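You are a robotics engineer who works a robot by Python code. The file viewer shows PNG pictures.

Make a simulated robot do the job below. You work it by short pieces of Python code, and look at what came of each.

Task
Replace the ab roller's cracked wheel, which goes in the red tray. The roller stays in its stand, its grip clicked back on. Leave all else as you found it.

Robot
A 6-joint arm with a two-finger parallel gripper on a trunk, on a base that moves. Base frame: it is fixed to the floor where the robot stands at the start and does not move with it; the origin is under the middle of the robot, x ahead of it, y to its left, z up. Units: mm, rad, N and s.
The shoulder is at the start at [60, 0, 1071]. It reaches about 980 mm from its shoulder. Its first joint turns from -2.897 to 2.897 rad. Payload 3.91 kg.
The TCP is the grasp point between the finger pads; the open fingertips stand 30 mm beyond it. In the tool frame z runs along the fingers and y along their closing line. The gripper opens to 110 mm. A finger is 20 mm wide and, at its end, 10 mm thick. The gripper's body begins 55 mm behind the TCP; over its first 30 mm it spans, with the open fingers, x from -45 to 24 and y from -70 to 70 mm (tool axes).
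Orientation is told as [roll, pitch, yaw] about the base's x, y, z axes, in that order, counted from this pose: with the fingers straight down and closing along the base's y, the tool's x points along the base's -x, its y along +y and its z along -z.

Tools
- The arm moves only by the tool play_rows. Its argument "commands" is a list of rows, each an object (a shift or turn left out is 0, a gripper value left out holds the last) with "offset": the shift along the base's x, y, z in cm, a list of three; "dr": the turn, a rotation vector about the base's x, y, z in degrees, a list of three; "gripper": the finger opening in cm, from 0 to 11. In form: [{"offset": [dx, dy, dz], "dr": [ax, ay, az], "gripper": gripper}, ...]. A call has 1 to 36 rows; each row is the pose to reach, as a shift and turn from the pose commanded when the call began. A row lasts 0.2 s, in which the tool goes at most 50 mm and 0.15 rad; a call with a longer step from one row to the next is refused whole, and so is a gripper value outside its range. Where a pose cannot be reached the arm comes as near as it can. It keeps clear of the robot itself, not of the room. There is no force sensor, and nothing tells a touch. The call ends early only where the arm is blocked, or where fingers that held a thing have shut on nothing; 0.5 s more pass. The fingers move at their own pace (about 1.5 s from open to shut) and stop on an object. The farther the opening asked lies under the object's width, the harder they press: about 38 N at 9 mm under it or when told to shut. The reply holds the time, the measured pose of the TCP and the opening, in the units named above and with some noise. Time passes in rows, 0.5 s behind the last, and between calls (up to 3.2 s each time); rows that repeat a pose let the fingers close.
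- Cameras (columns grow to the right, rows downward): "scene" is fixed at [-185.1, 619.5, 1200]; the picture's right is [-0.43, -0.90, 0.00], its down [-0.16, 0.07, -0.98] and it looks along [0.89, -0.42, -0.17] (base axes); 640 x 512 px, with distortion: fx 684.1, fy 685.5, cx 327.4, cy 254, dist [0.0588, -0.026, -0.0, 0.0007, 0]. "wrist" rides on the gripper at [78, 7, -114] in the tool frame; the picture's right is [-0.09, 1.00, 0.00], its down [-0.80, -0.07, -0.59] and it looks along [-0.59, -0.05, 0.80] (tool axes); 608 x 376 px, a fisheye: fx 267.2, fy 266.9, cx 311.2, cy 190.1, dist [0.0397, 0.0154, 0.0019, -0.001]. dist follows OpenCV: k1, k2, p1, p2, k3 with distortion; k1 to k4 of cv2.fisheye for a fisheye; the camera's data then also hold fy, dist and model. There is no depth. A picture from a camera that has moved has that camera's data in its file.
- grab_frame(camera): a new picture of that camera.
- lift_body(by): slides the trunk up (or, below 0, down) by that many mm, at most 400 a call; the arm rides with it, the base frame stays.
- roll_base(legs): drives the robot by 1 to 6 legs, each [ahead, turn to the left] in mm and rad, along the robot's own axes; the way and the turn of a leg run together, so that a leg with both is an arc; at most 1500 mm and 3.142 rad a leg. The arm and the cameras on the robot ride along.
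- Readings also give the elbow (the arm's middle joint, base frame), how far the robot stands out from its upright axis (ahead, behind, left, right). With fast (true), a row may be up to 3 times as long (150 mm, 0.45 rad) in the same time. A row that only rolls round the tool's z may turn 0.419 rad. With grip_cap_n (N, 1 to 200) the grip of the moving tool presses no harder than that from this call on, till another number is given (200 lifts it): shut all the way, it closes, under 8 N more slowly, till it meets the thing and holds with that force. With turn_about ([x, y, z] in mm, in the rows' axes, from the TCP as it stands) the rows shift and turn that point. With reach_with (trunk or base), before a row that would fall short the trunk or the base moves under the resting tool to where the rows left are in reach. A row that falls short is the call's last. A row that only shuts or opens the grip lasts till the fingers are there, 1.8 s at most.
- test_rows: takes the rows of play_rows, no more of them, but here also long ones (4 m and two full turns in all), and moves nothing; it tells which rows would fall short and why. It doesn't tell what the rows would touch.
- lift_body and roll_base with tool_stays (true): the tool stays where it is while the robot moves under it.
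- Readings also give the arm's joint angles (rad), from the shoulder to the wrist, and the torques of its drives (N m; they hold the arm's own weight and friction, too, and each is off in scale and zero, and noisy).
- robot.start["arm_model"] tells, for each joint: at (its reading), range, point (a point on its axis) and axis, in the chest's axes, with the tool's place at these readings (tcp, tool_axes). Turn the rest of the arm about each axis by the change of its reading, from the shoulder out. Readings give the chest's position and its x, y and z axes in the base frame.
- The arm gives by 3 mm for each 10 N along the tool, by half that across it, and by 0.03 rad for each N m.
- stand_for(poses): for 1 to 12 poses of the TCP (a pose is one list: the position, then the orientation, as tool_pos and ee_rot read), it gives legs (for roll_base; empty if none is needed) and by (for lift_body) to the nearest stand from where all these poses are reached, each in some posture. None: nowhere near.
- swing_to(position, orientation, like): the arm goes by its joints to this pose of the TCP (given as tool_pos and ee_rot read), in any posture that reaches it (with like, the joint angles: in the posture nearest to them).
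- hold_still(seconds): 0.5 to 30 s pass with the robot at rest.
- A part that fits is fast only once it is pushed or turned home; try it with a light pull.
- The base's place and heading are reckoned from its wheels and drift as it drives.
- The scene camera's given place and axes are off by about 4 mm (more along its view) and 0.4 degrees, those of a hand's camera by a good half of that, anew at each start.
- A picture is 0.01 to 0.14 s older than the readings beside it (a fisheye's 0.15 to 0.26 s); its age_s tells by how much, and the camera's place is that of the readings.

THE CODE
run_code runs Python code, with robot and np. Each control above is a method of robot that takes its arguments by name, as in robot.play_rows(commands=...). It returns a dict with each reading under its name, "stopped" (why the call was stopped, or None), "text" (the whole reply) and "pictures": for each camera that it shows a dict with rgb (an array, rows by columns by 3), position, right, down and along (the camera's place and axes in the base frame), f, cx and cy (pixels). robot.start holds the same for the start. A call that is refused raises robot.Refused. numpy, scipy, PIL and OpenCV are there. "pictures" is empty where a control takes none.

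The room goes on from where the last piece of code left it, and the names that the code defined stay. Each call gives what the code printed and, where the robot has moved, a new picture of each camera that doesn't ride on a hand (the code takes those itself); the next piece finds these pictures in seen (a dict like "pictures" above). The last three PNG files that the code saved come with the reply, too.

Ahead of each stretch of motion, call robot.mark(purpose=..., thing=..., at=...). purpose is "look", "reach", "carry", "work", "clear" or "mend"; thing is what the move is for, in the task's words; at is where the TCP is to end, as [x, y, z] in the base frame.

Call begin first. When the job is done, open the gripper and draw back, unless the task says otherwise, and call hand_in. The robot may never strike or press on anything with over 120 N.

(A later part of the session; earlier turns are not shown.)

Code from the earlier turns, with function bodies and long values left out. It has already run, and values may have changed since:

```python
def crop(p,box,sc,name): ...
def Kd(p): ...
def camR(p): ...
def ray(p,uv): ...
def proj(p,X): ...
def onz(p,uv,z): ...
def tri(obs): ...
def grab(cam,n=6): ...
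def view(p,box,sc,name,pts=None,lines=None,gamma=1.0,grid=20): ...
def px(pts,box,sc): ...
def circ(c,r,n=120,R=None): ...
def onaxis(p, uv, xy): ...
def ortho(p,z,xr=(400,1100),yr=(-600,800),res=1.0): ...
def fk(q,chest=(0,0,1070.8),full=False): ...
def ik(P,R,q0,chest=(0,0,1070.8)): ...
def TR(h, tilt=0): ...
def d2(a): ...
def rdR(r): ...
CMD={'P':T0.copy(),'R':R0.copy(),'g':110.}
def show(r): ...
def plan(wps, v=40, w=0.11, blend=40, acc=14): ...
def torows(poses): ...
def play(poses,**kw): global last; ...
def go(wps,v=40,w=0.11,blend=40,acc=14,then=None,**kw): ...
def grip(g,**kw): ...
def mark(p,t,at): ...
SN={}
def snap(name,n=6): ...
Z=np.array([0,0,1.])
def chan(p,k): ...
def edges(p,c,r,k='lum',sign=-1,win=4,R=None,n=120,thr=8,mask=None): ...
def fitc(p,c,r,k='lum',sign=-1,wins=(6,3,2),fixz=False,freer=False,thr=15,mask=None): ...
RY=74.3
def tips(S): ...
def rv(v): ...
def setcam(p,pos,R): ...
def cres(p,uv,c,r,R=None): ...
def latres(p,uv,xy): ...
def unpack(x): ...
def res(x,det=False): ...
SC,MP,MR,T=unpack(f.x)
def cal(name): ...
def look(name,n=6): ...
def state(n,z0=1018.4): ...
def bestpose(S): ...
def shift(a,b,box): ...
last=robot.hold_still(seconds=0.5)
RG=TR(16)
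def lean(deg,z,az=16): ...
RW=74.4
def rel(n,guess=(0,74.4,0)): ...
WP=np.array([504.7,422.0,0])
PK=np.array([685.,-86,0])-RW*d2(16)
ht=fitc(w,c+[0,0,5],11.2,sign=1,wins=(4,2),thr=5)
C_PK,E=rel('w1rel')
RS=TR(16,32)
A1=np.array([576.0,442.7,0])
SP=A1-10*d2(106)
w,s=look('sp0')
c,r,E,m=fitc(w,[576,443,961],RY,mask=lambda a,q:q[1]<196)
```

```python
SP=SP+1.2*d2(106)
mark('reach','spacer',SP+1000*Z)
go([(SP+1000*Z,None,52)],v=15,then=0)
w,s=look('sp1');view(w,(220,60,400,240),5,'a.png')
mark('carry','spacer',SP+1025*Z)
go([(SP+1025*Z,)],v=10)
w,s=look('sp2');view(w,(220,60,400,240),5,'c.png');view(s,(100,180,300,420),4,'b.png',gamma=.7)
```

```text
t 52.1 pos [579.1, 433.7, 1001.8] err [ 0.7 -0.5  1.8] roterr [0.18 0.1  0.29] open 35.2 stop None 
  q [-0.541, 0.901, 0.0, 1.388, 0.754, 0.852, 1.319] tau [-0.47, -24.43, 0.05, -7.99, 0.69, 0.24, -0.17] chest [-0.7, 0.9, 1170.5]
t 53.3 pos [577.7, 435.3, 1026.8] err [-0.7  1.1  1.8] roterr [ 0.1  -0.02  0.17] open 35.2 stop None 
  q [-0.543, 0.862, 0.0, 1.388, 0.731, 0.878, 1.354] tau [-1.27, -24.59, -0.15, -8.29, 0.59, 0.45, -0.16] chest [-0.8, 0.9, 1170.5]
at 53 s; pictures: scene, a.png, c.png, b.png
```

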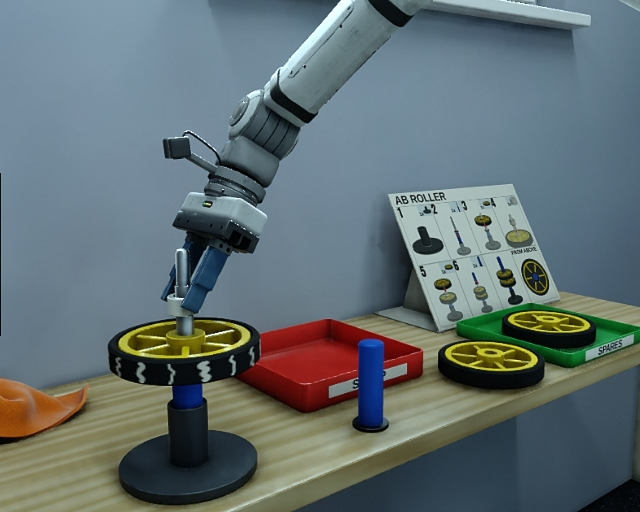

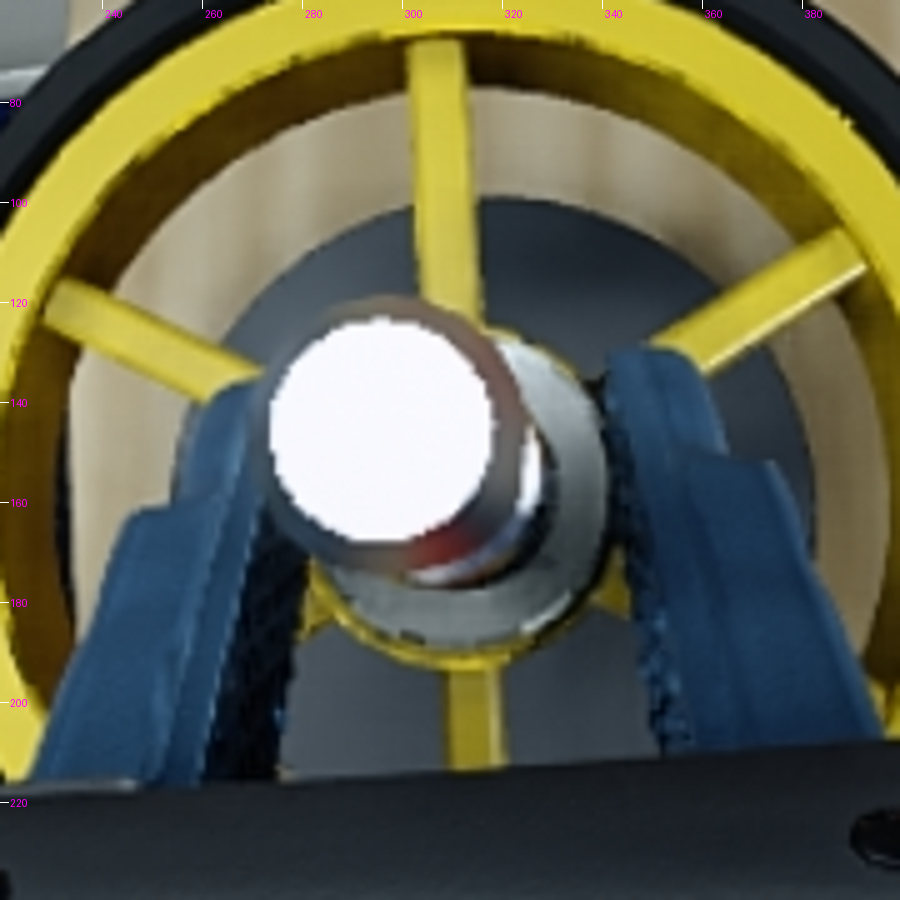

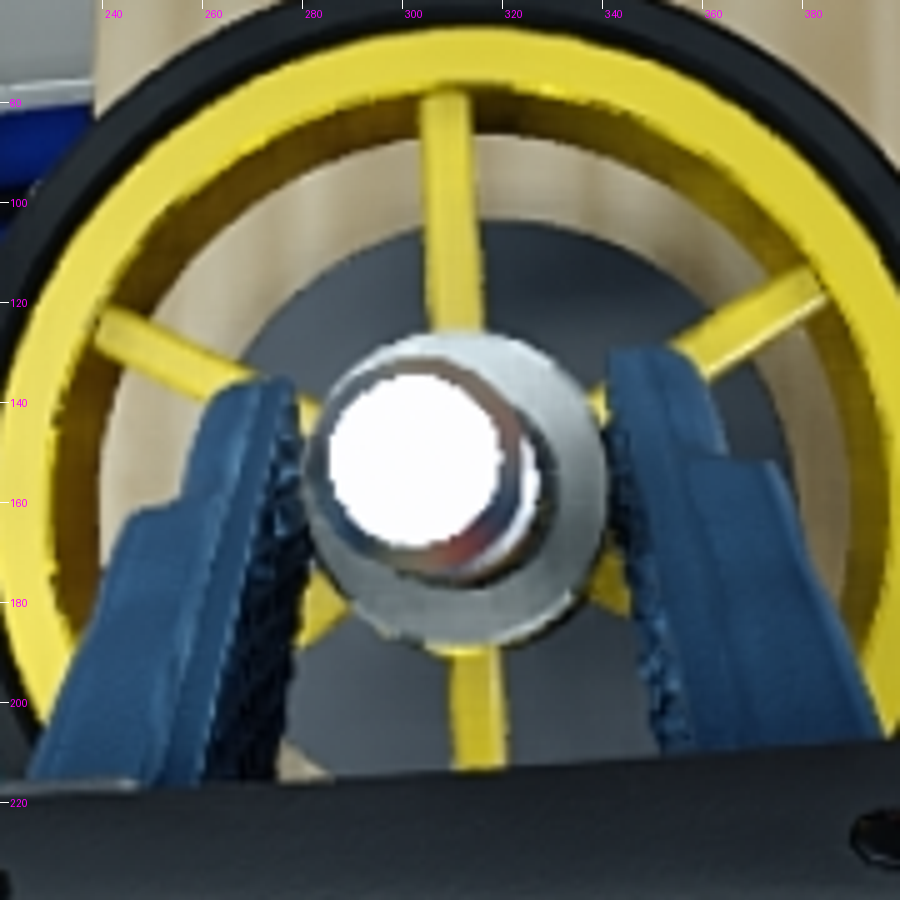

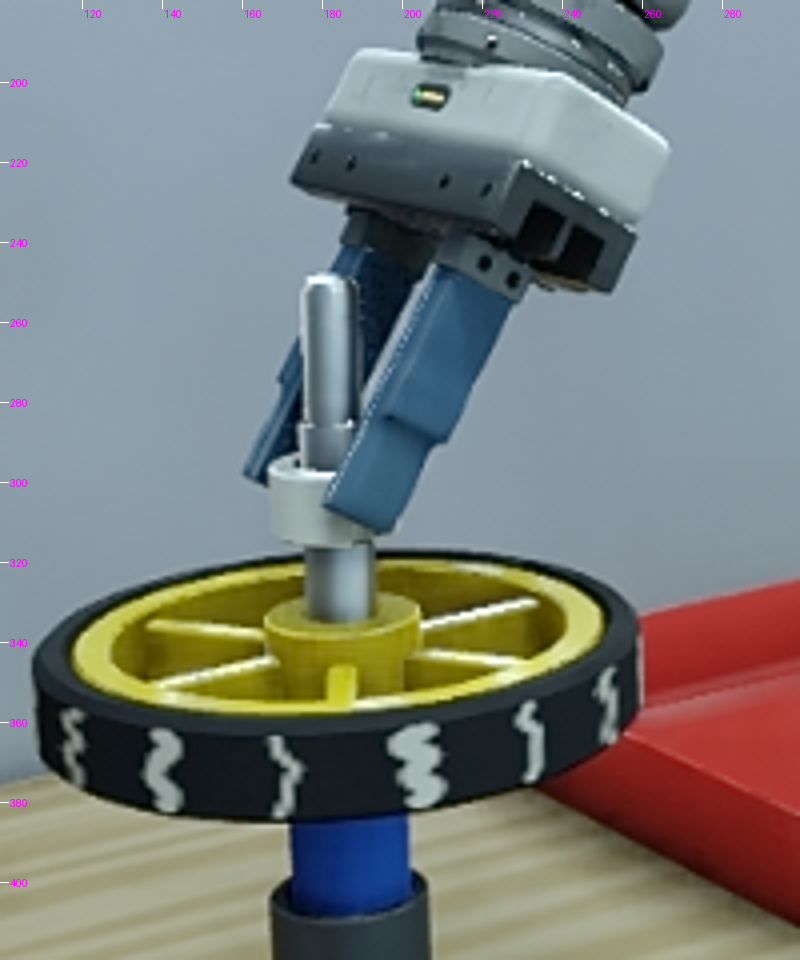

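```python
print(SN['sp1']['bP'],SN['sp2']['bP'])
SK=np.array([617.,68,0])
mark('carry','spacer',SK+834*Z)
go([(SP+1103*Z,None,None,18),(SP+1135*Z,),(SK+1060*Z,),(SK+846*Z,),(SK+833.8*Z,None,None,6)],blend=[1,32,110,1])
w,s=look('spset');print(SN['spset']['bP'])
view(w,(220,60,400,240),5,'a.png');view(s,(350,280,500,440),5,'b.png',gamma=.7)
```

```text
[ 578.45  434.21 1000.64] [ 578.37  434.96 1025.91]
t 58.5 pos [618.8, 67.2, 835.1] err [ 1.8 -0.8  1.3] roterr [ 0.27 -0.02  0.14] open 35.2 stop None 
  q [0.063, 1.115, 0.0, 1.518, 0.721, 0.862, 0.648] tau [-0.69, -25.34, 0.25, -5.32, 0.47, 0.64, -0.15] chest [-0.5, 0.8, 1170.5]
[617.92  67.56 834.6 ]
at 58 s; pictures: scene, a.png, b.png
```

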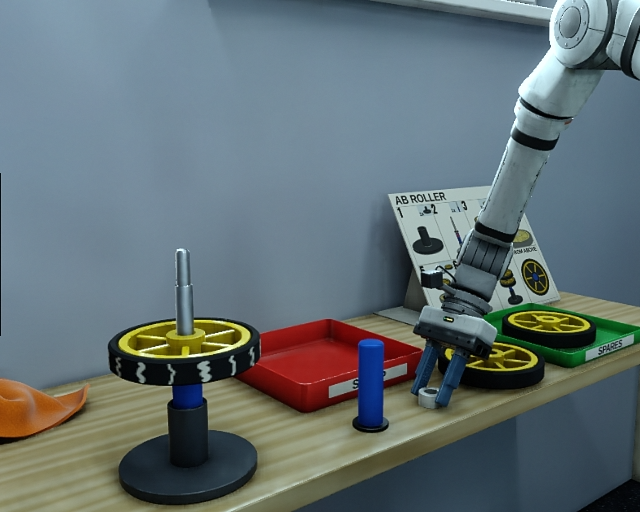

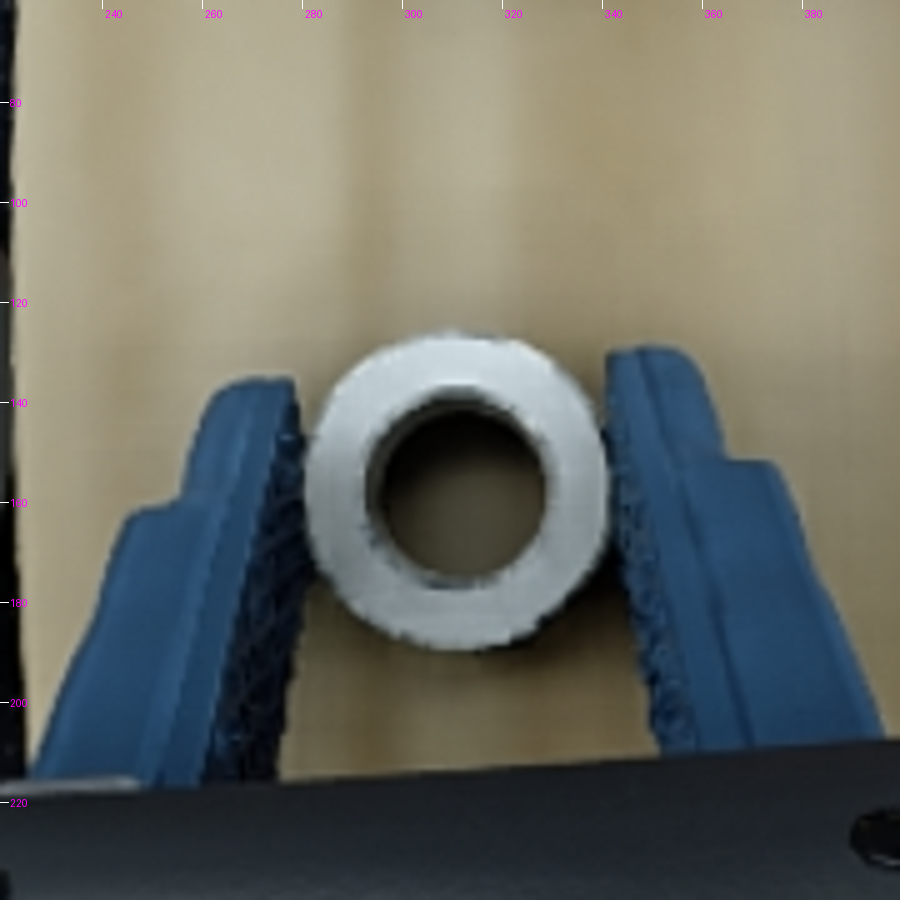

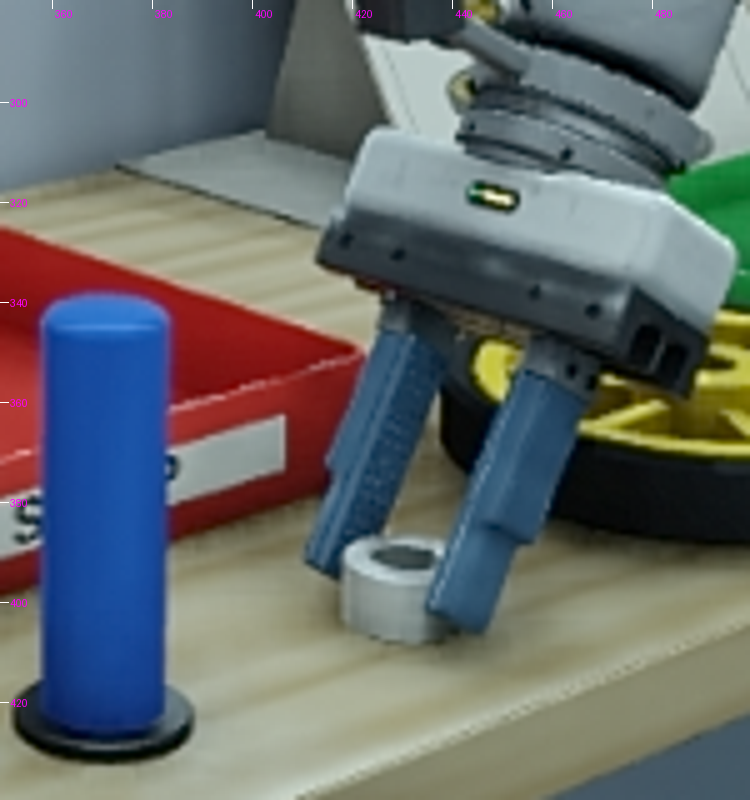

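```python
mark('clear','spacer',SK+900*Z)
grip(52)
w,s=look('sprel');print('shift',shift(SN['spset']['w'],w,(287,120,335,195)))
WP=np.array([504.0,422.7,0])
mark('reach','cracked wheel',WP+1015*Z)
go([(SK+880*Z,),(SK+1070*Z,TR(16,20),44),(WP+1070*Z,RG),(WP+1015*Z,None,None,20)],blend=[5,90,40])
w,s=look('w2pre');c,E=rel('w2pre',(0,74.4,54));print(SN['w2pre']['bP'])
view(w,(280,0,608,260),3.5,'a.png',lines=[E])
```

```text
t 59.2 pos [619.1, 67.2, 834.9] err [ 2.1 -0.8  1.1] roterr [ 0.27 -0.02  0.14] open 52.0 stop None 
  q [0.063, 1.115, 0.0, 1.517, 0.721, 0.862, 0.648] tau [-1.13, -24.48, -0.04, -5.34, 0.46, 0.75, -0.2] chest [-0.6, 0.8, 1170.5]
shift [-0.03 -0.02]
t 63.6 pos [503.9, 423.3, 1017.4] err [-0.1  0.6  2.4] roterr [-0.04 -0.07 -0.08] open 44.1 stop None 
  q [-0.763, 0.771, 0.0, 1.501, -0.002, 0.869, 2.056] tau [-0.8, -23.71, -0.01, -7.63, 0.24, 0.14, -0.19] chest [-0.6, 0.9, 1170.5]
w2pre wheel [576.82 442.79 961.15] in tool [-0.94 75.29 56.05] n 77 m 0.13 | tilted fit [576.91 442.79 960.72] [-0.07 -0.34] 0.11
[ 504.11  423.12 1017.16]
at 64 s; pictures: scene, a.png
```

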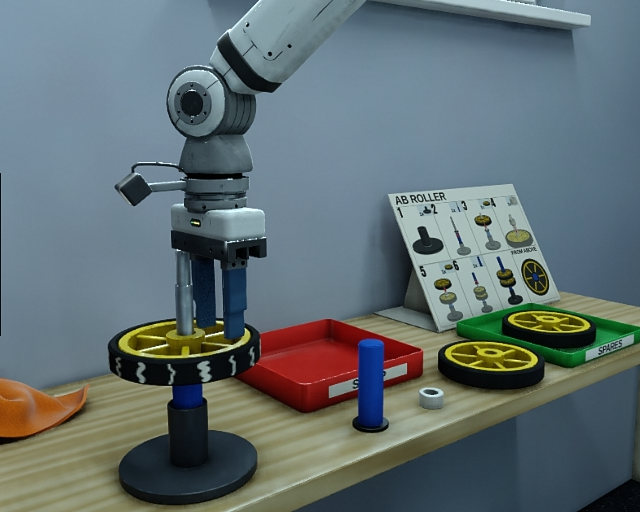

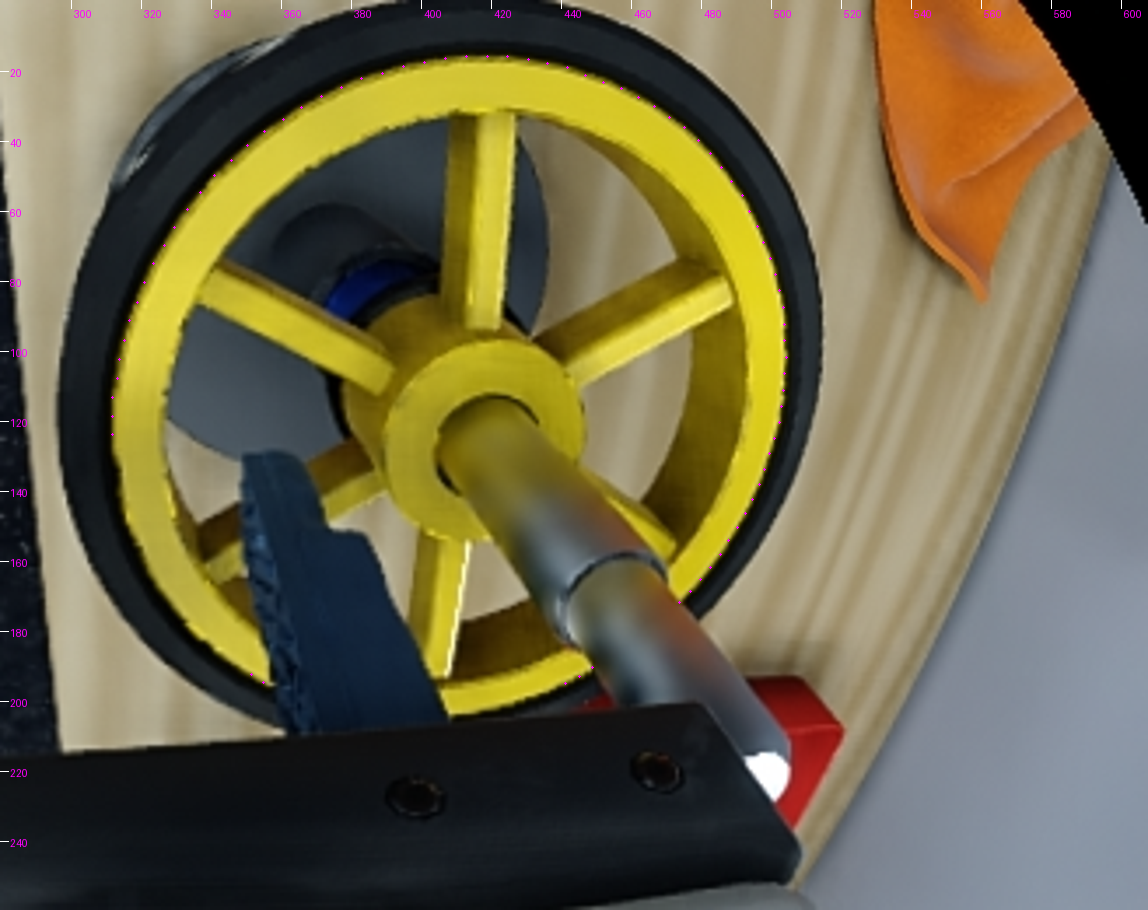

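```python
WP=np.array([504.6,422.3,0])
mark('reach','cracked wheel',WP+963*Z)
go([(WP+963*Z,)],v=15,then=0)
w,s=look('w2a');rel('w2a',(0,74.8,2))
if abs(last['tool_pos'][2]-963)<4:
    mark('carry','cracked wheel',WP+990*Z)
    go([(WP+990*Z,)],v=10)
    w,s=look('w2b');c,E=rel('w2b',(0,74.8,2));print(SN['w2b']['bP'])
view(w,(280,0,608,260),3.5,'a.png',lines=[E]);view(s,(80,160,290,512),3,'b.png',gamma=.7)
```

```text
t 65.6 pos [504.8, 422.6, 964.1] err [0.2 0.3 1.1] roterr [-0.07  0.04 -0.08] open 21.5 stop None 
  q [-0.761, 0.855, 0.0, 1.506, 0.0, 0.784, 2.054] tau [-0.59, -23.99, 0.21, -8.19, 0.14, 0.14, -0.16] chest [-0.6, 1.0, 1170.5]
w2a wheel [576.75 443.02 963.79] in tool [-0.39 74.93 -0.2 ] n 61 m 0.13 | tilted fit [576.83 443.09 963.92] [-0.39 -0.01] 0.08
t 66.8 pos [504.4, 423.4, 989.5] err [-0.2  1.1 -0.5] roterr [-0.2   0.3  -0.14] open 21.5 stop None 
  q [-0.761, 0.815, 0.0, 1.499, 0.002, 0.833, 2.053] tau [-0.84, -24.22, 0.13, -8.62, 0.05, -0.02, -0.11] chest [-0.5, 1.0, 1170.5]
w2b wheel [576.98 443.38 989.36] in tool [-0.36 75.15  0.29] n 61 m 0.17 | tilted fit [576.88 443.42 990.02] [-0.57  0.26] 0.12
[504.59 423.19 990.08]
at 67 s; pictures: scene, a.png, b.png
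```

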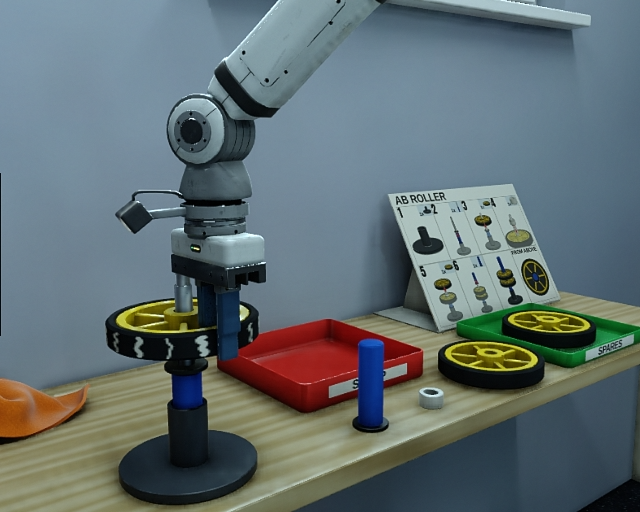

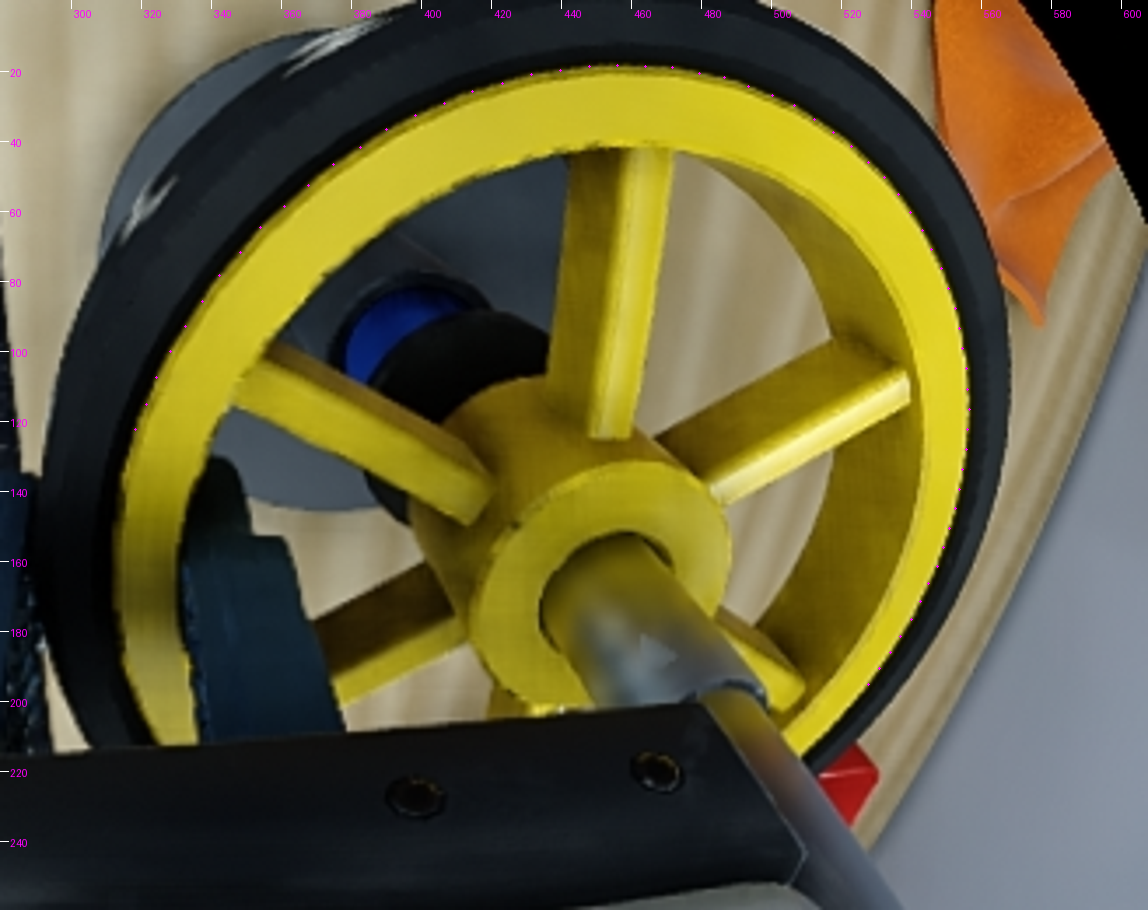

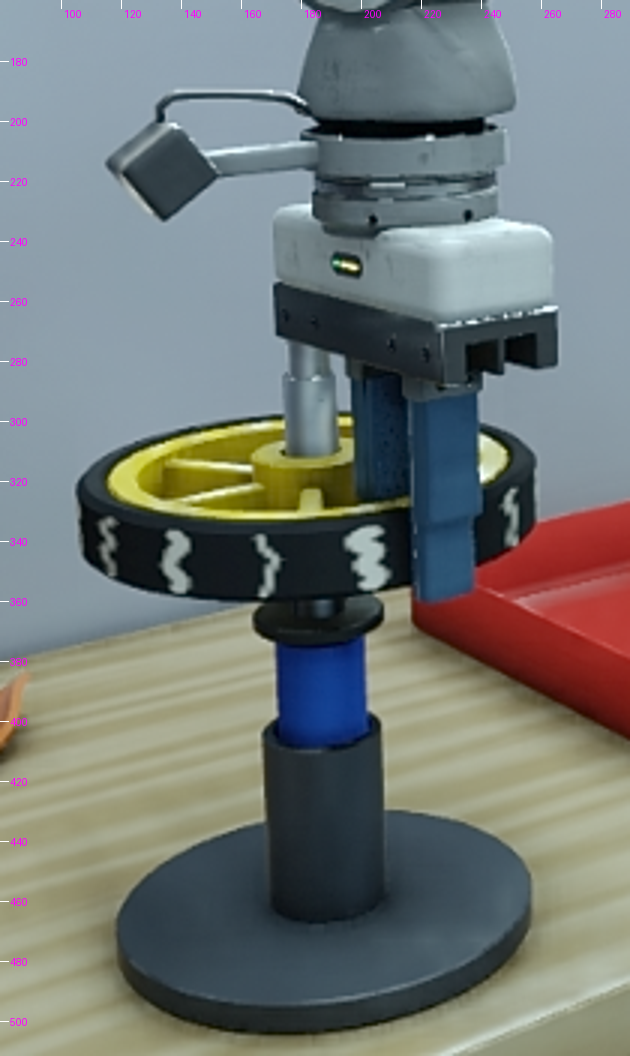

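```python
wg,_=cal('gset');print(tri([(wg,(436,59)),(SC,px((297,332),(220,290),3.5))]))
RT=np.array([821.,165,0])-RW*d2(16)
mark('carry','cracked wheel',RT+835.5*Z)
ps=plan([(WP+1102*Z,None,None,18),(WP+1138*Z,),(RT+1080*Z,),(RT+848*Z,),(RT+835.5*Z,None,None,6)],blend=[1,35,100,1]);print(len(ps),robot.test_rows(commands=torows(ps))['text'])
play(ps)
w,s=look('w2set');c,E=rel('w2set')
view(w,(0,0,608,376),2,'a.png');view(s,(130,230,250,480),4.5,'b.png',gamma=.7)
```

```text
(array([663.7, 257.4, 843.1]), [array([-0.4,  0.3]), array([-0.2, -0. ])])
26 every row is in reach
t 72.3 pos [750.8, 145.9, 835.0] err [ 1.3  1.4 -0.5] roterr [ 0.02 -0.06 -0.03] open 21.5 stop None 
  q [-0.208, 1.288, 0.0, 0.97, 0.0, 0.881, 1.499] tau [-0.68, -28.25, -0.02, -8.19, 0.21, 0.13, -0.16] chest [-0.5, 0.9, 1170.6]
w2set wheel [822.14 165.75 835.87] in tool [-0.24 74.93 -0.36] n 61 m 0.10 | tilted fit [822.08 165.78 836.3 ] [-0.37  0.17] 0.11
at 72 s; pictures: scene, a.png, b.png
```

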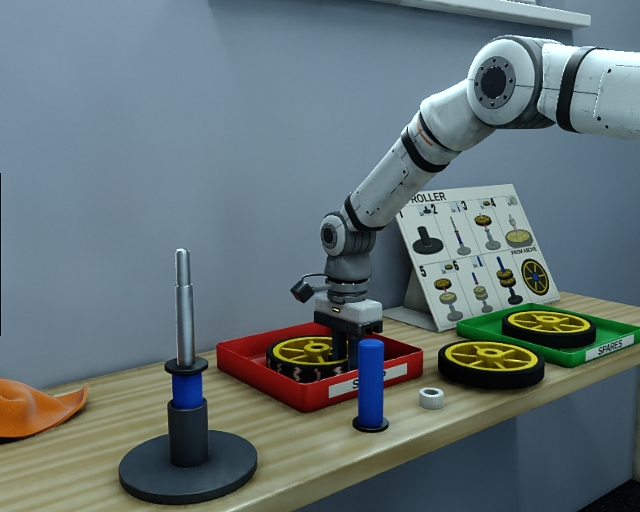

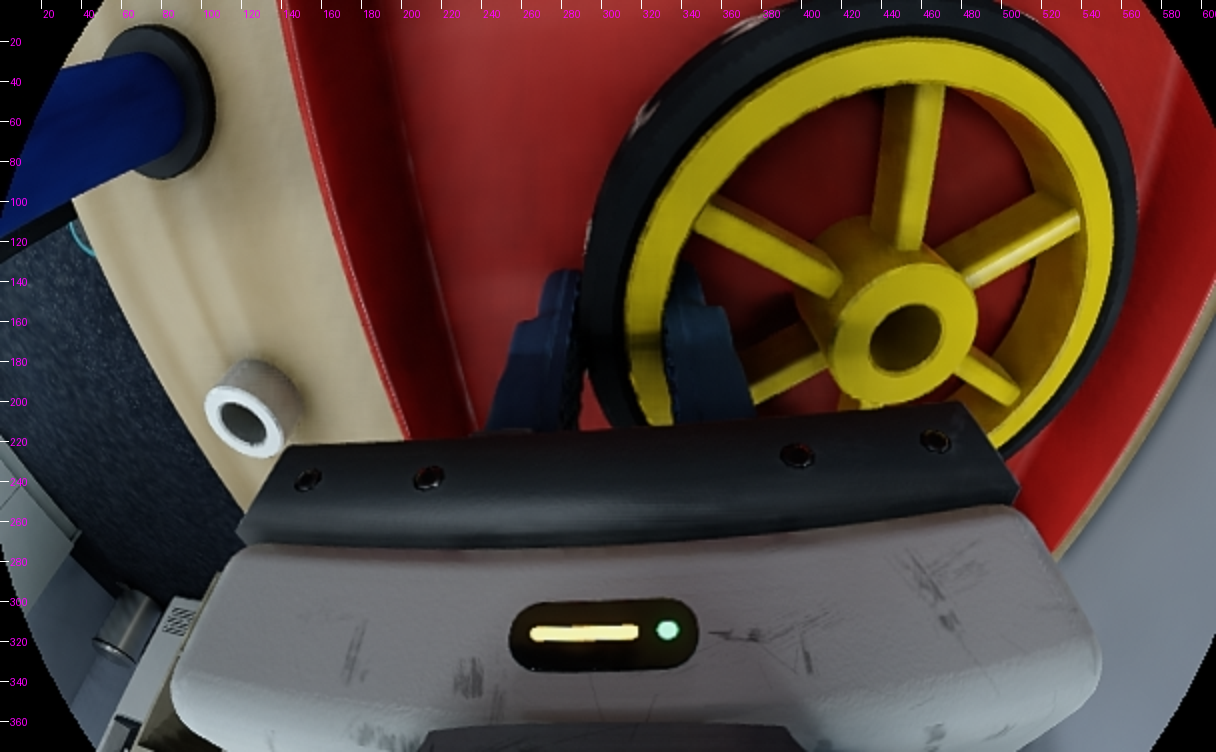

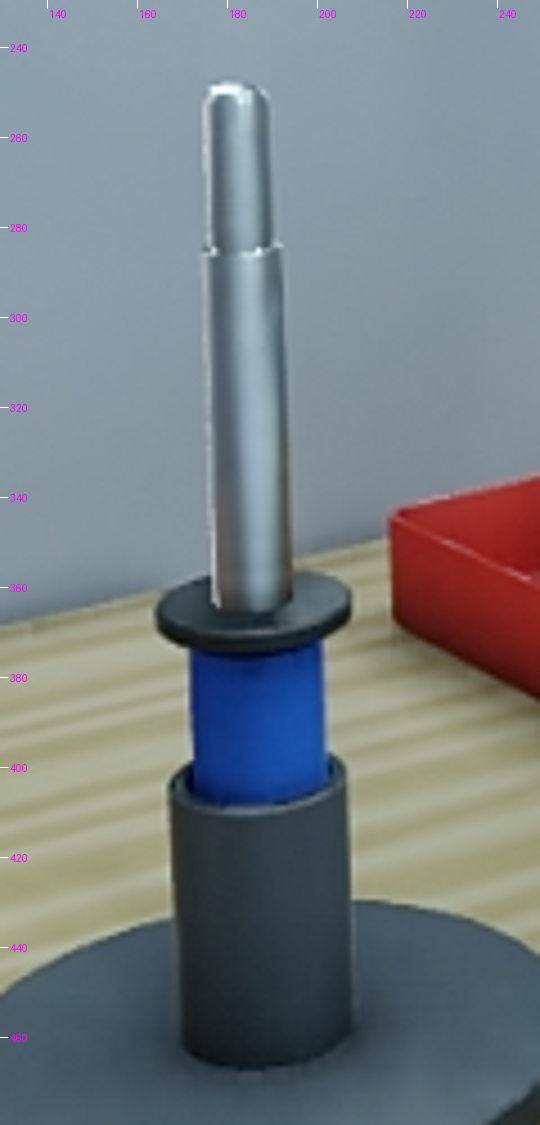

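```python
a=fitc(s,C_PK,RY,wins=(3,2),fixz=True)[0];b=fitc(s,[790.8,-304.9,835.5],RY,wins=(3,2),fixz=True)[0];print(a,C_PK,b)
CS=(b+C_PK-a)*[1,1,0];print(CS)
mark('clear','cracked wheel',RT+900*Z)
grip(42)
NP=CS-74.8*d2(14.5)
mark('reach','spare wheel',NP+885*Z)
ps=plan([(RT+885*Z,),(RT+935*Z,None,44),(NP+935*Z,TR(14.5)),(NP+885*Z,None,None,20)],blend=[1,25,35]);print(len(ps),robot.test_rows(commands=torows(ps))['text'])
play(ps)
w,s=look('w3pre');c,E=rel('w3pre',(0,74.8,50));print(SN['w3pre']['bP'])
view(w,(0,0,608,376),2,'a.png',lines=[E])
```

```text
[684.05 -84.26 831.27] [685.12 -86.57 831.27] [ 789.79 -303.48  835.5 ]
[ 790.86 -305.79    0.  ]
t 73.1 pos [750.9, 145.9, 834.5] err [ 1.4  1.4 -1. ] roterr [ 0.02 -0.06 -0.03] open 42.6 stop None 
  q [-0.208, 1.29, 0.0, 0.969, 0.0, 0.88, 1.499] tau [-0.64, -28.01, -0.18, -7.3, 0.24, 0.05, -0.18] chest [-0.6, 0.9, 1170.5]
20 every row is in reach
t 77.6 pos [718.2, -322.8, 884.7] err [-0.2  1.7 -0.3] roterr [0.03 0.13 0.1 ] open 42.6 stop None 
  q [0.457, 1.292, 0.0, 0.81, 0.0, 1.042, 0.859] tau [-1.01, -28.85, -0.07, -8.2, 0.14, 0.15, -0.14] chest [-0.7, 0.9, 1170.5]
w3pre wheel [ 790.95 -305.93  835.17] in tool [-1.11 75.14 49.5 ] n 78 m 0.12 | tilted fit [ 791.15 -305.86  834.59] [-0.24 -0.35] 0.08
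[ 718.06 -323.76  884.83]
at 78 s; pictures: scene, a.png
```

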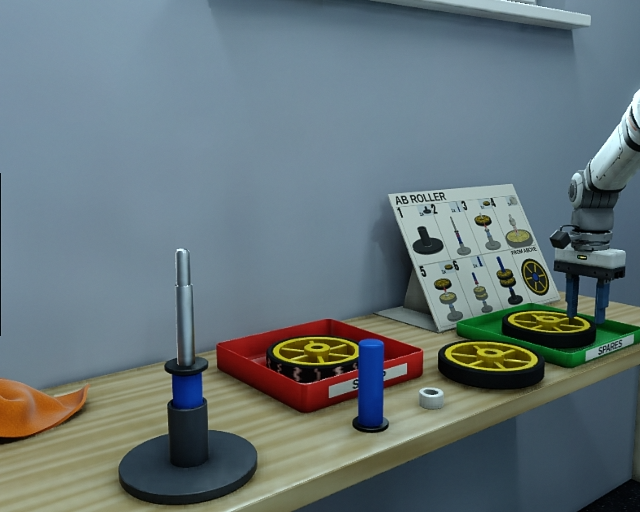

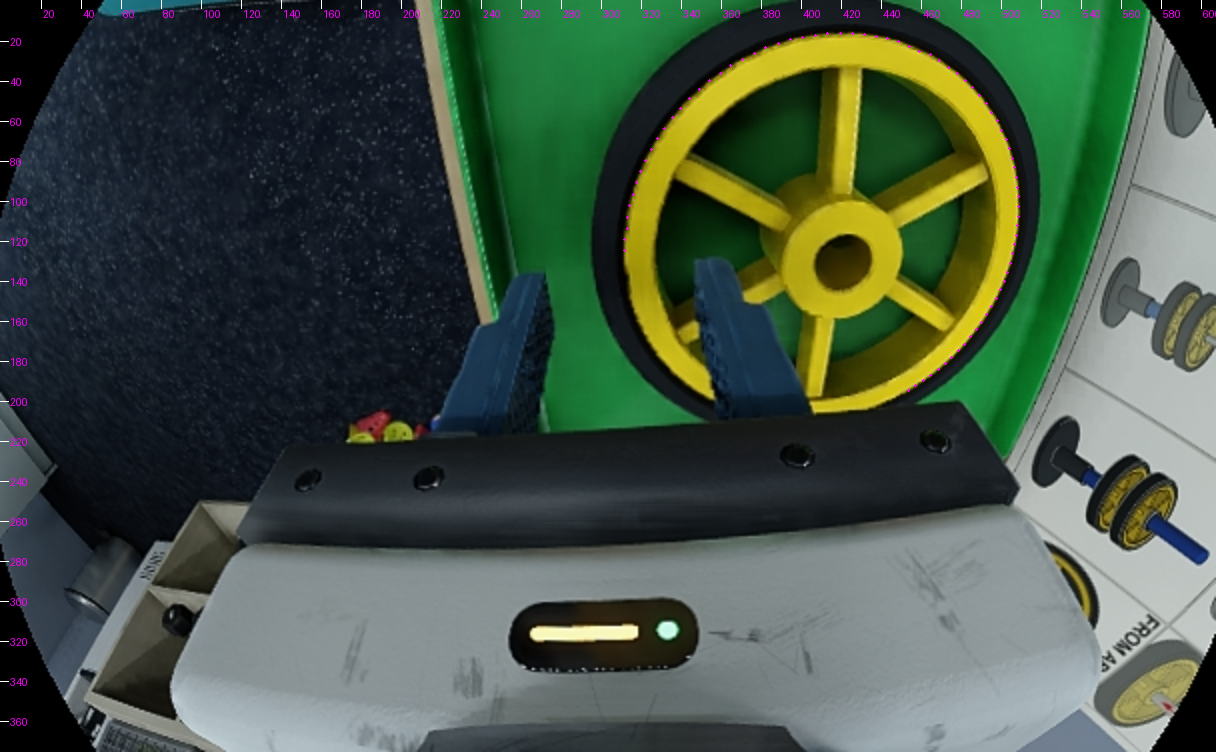

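```python
S=SN['w3pre'];print('wall',(onz(w,(240,140),826)-S['bP'])@S['bR'])
NP=NP+TR(14.5)@np.array([-.7,.3,0])
mark('reach','spare wheel',NP+836*Z)
go([(NP+836*Z,)],v=18,then=0)
w,s=look('w3a');rel('w3a')
assert 19<last['opening']<24
WP=np.array([504.3,422.3,0])
mark('carry','spare wheel',WP+1106*Z)
go([(NP+875*Z,None,None,20),(NP+[-35,25,1010],),(WP+[25,-110,1140],RG),(WP+1140*Z,),(WP+1106*Z,None,None,15)],blend=[15,100,50,25])
w,s=look('w3b');c,E=rel('w3b');print(SN['w3b']['bP'])
AT=np.array([576.3,443,0])
view(w,(340,60,500,210),7,'a.png',lines=[proj(w,circ(AT+z*Z,r,40)) for z,r in((1063,8),(1022.5,10),(930,24.5))]);view(s,(130,180,250,400),5,'b.png',gamma=.7)
```

```text
wall [ -4.14 -52.2   58.94]
t 79.9 pos [719.1, -324.4, 836.5] err [0.2 0.7 0.5] roterr [0.03 0.13 0.1 ] open 21.4 stop None 
  q [0.457, 1.391, 0.0, 0.737, 0.0, 1.016, 0.859] tau [-0.62, -28.08, 0.33, -8.34, 0.19, 0.35, -0.16] chest [-0.6, 0.8, 1170.5]
w3a wheel [ 791.15 -306.21  835.41] in tool [-0.16 74.79  0.56] n 60 m 0.13 | tilted fit [ 791.24 -306.16  835.42] [-0.28 -0.04] 0.12
t 86.2 pos [502.4, 422.8, 1105.8] err [-1.9  0.5 -0.2] roterr [-0.09  0.09 -0.08] open 21.5 stop None 
  q [-0.761, 0.656, 0.0, 1.443, 0.0, 1.044, 2.053] tau [-1.39, -23.88, 0.0, -9.1, 0.05, -0.08, -0.13] chest [-0.6, 1.0, 1170.5]
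w3b wheel [ 575.61  442.87 1105.12] in tool [-0.34 74.82  0.82] n 61 m 0.13 | tilted fit [ 575.69  442.92 1105.24] [-0.39 -0.01] 0.10
[ 503.6   422.59 1106.08]
at 86 s; pictures: scene, a.png, b.png
```

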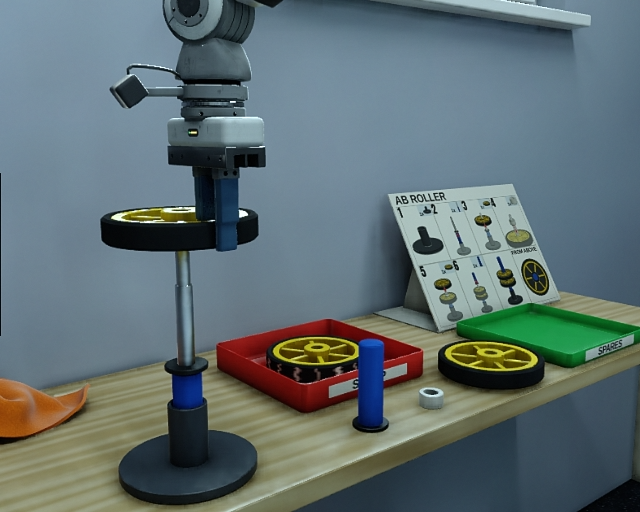

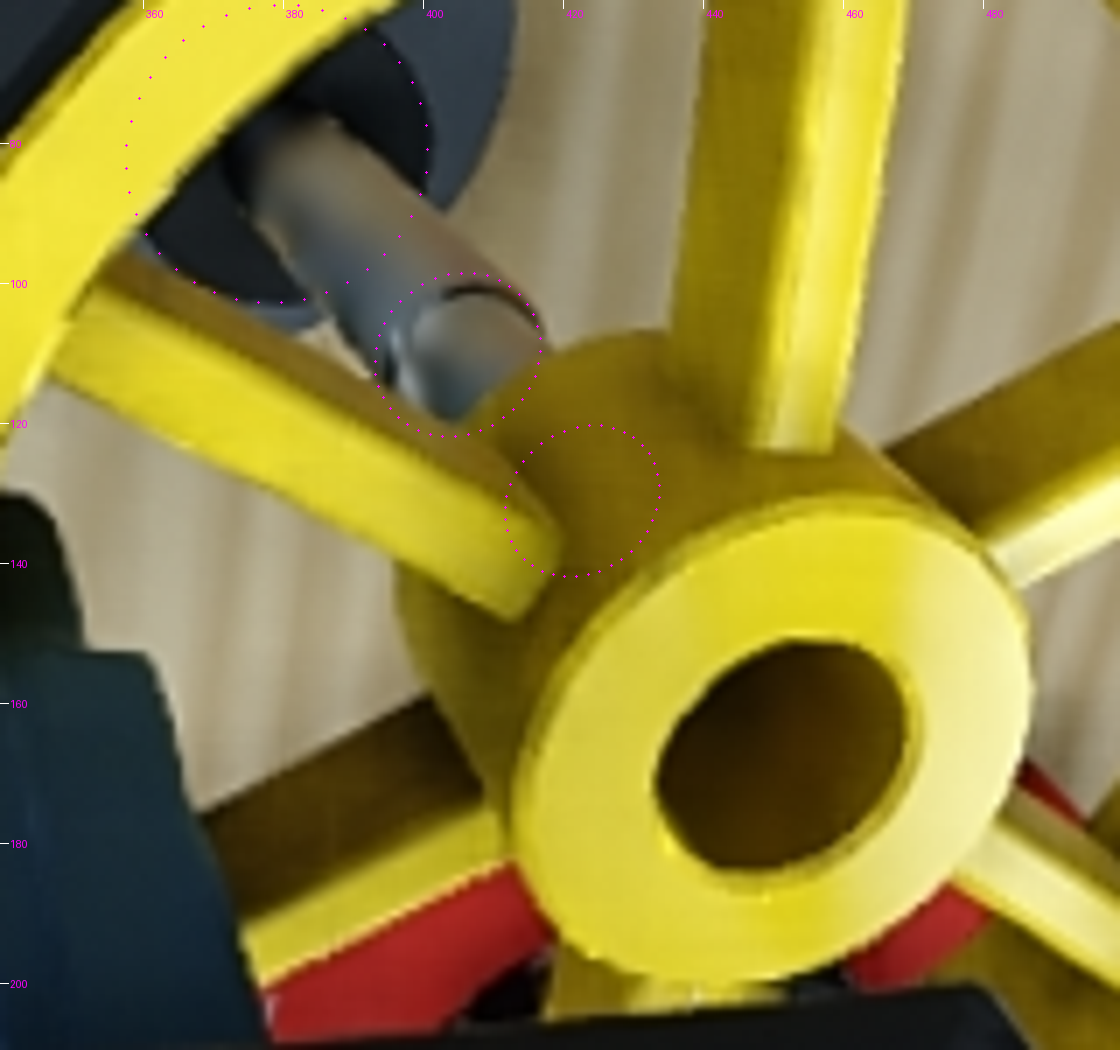

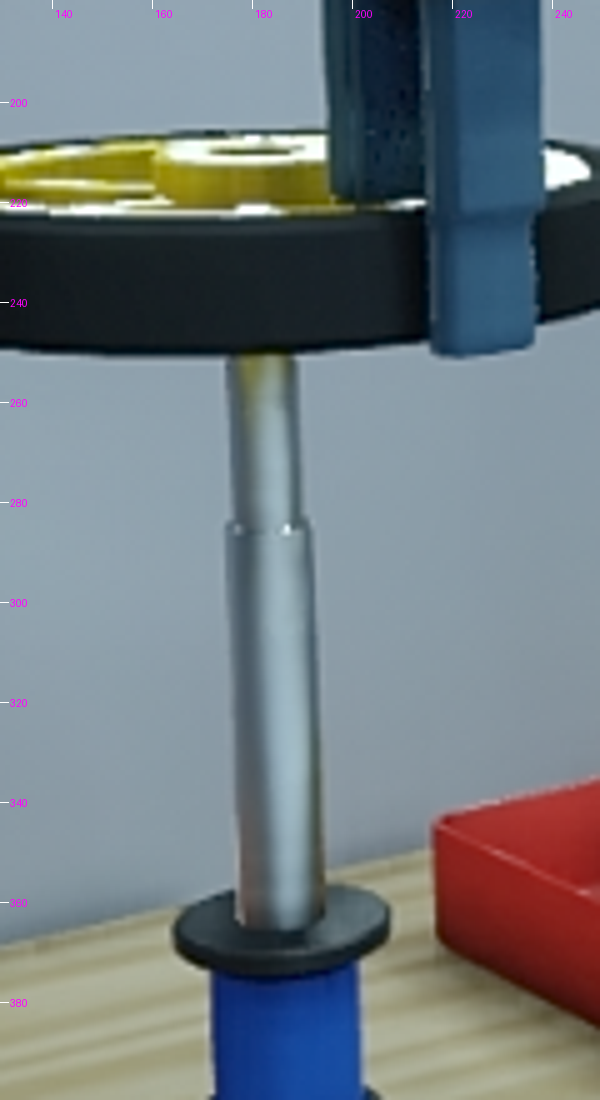

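```python
WP=WP+[.5,.2,0]
mark('carry','spare wheel',WP+961*Z)
go([(WP+1044*Z,)],v=9)
if abs(last['tool_pos'][2]-1044)<3.5:
    w,s=look('w3c',3);c,E=rel('w3c')
    if abs(c[2]-1043.5)<3:
        go([(WP+970*Z,None,None,14),(WP+960.5*Z,None,None,5)],blend=1)
        w,s=look('w3d');c,E=rel('w3d')
view(w,(280,0,608,260),3.5,'a.png',lines=[E]);view(s,(80,160,290,512),3,'b.png',gamma=.7)
```

```text
t 88.2 pos [504.9, 422.2, 1044.4] err [ 0.1 -0.3  0.4] roterr [-0.2   0.06 -0.03] open 21.5 stop None 
  q [-0.759, 0.731, 0.0, 1.487, 0.0, 0.925, 2.051] tau [-0.39, -24.73, -0.14, -8.88, 0.11, -0.06, -0.24] chest [-0.4, 1.2, 1170.5]
w3c wheel [ 576.42  442.93 1043.83] in tool [-0.36 74.75  0.76] n 61 m 0.15 | tilted fit [ 576.56  443.01 1043.85] [-0.45 -0.08] 0.08
t 90.3 pos [503.8, 422.8, 963.7] err [-1.   0.3  3.2] roterr [ 0.14 -0.5   0.15] open 21.5 stop None 
  q [-0.761, 0.85, 0.0, 1.515, -0.005, 0.768, 2.054] tau [-0.71, -20.86, 0.12, -6.76, 0.05, -0.04, -0.09] chest [-1.1, 0.7, 1170.6]
w3d wheel [576.07 443.21 965.42] in tool [-0.33 74.36 -0.31] n 61 m 0.18 | tilted fit [576.71 443.41 964.21] [-0.2  -0.71] 0.07
at 90 s; pictures: scene, a.png, b.png
```

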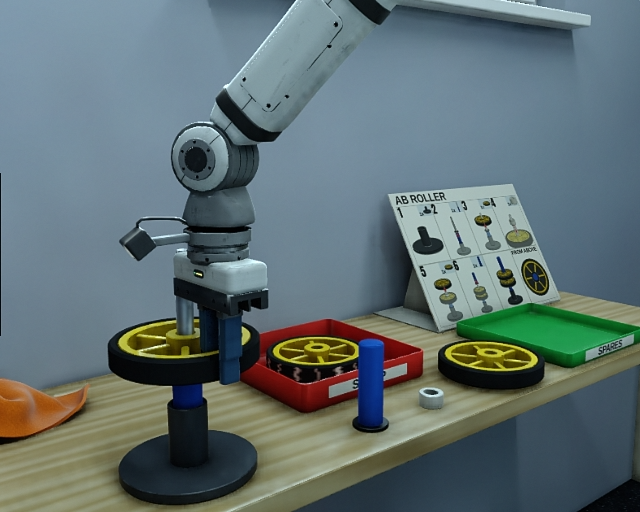

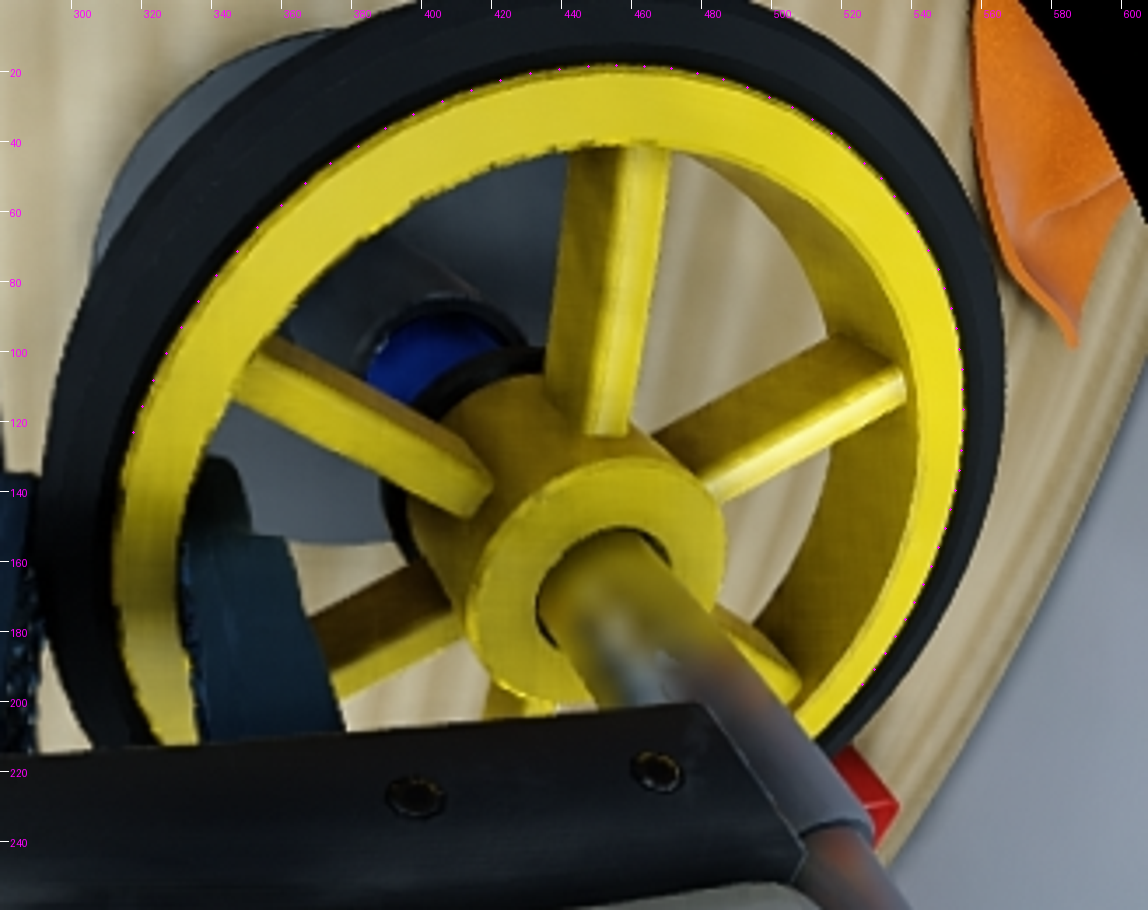

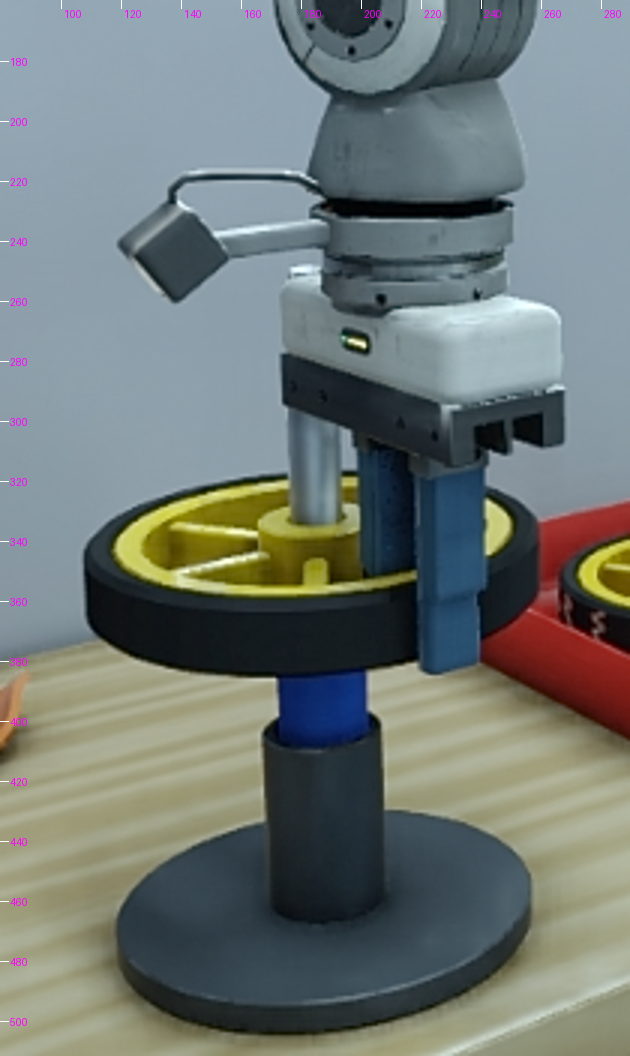

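```python
mark('clear','spare wheel',WP+1060*Z)
grip(42)
mark('reach','spacer',SK+865*Z)
go([(WP+1015*Z,None,None,25),(WP+1075*Z,),(SK+1065*Z,TR(16,24),52),(SK+900*Z,RS),(SK+865*Z,None,None,20)],blend=[1,45,90,1])
w,s=look('sp3')
print('new',fitc(s,[578,443,961],RY,wins=(3,2))[0],'old',fitc(cal('w1set')[1],[578,443,961],RY,wins=(3,2))[0])
def spc(n,g):
    w_,_=cal(n);S=SN[n];c,r,E,m=fitc(w_,g,18,k='blue',sign=-1,wins=(6,3),fixz=True,freer=True,thr=4,mask=lambda a,q:abs(np.sin(np.radians(a-16)))>.45)
    print(n,c,r,len(E),m,'rel',(c-S['bP'])@np.array([d2(106),d2(16),Z]).T);return c,E
spc('sprel',SK+10*d2(106)+820.3*Z);c,E=spc('sp3',SK+10*d2(106)+820.3*Z)
view(w,(220,60,400,240),5,'a.png',lines=[E])
```

```text
t 91.1 pos [505.1, 422.9, 961.7] err [0.3 0.4 1.2] roterr [-0.1   0.15  0.03] open 42.4 stop None 
  q [-0.761, 0.859, 0.0, 1.504, 0.0, 0.78, 2.049] tau [-0.77, -23.07, -0.13, -7.41, 0.25, 0.31, -0.17] chest [-0.7, 0.9, 1170.5]
t 95.5 pos [617.3, 68.6, 865.2] err [0.3 0.6 0.2] roterr [-0.21 -0.01  0.23] open 52.4 stop None 
  q [0.059, 1.051, 0.0, 1.552, 0.702, 0.881, 0.681] tau [-1.2, -24.4, 0.1, -5.28, 0.43, 0.64, -0.13] chest [-0.7, 0.9, 1170.5]
new [579.   442.72 961.02] old [579.76 442.1  960.64]
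sprel [616.54  75.81 820.3 ] 18.084096345350478 84 0.1442343204934197 rel [  8.74   0.27 -14.45]
sp3 [615.87  75.54 820.3 ] 17.936288833731584 84 0.12903792226258748 rel [  6.64   0.97 -44.96]
at 96 s; pictures: scene, a.png
```

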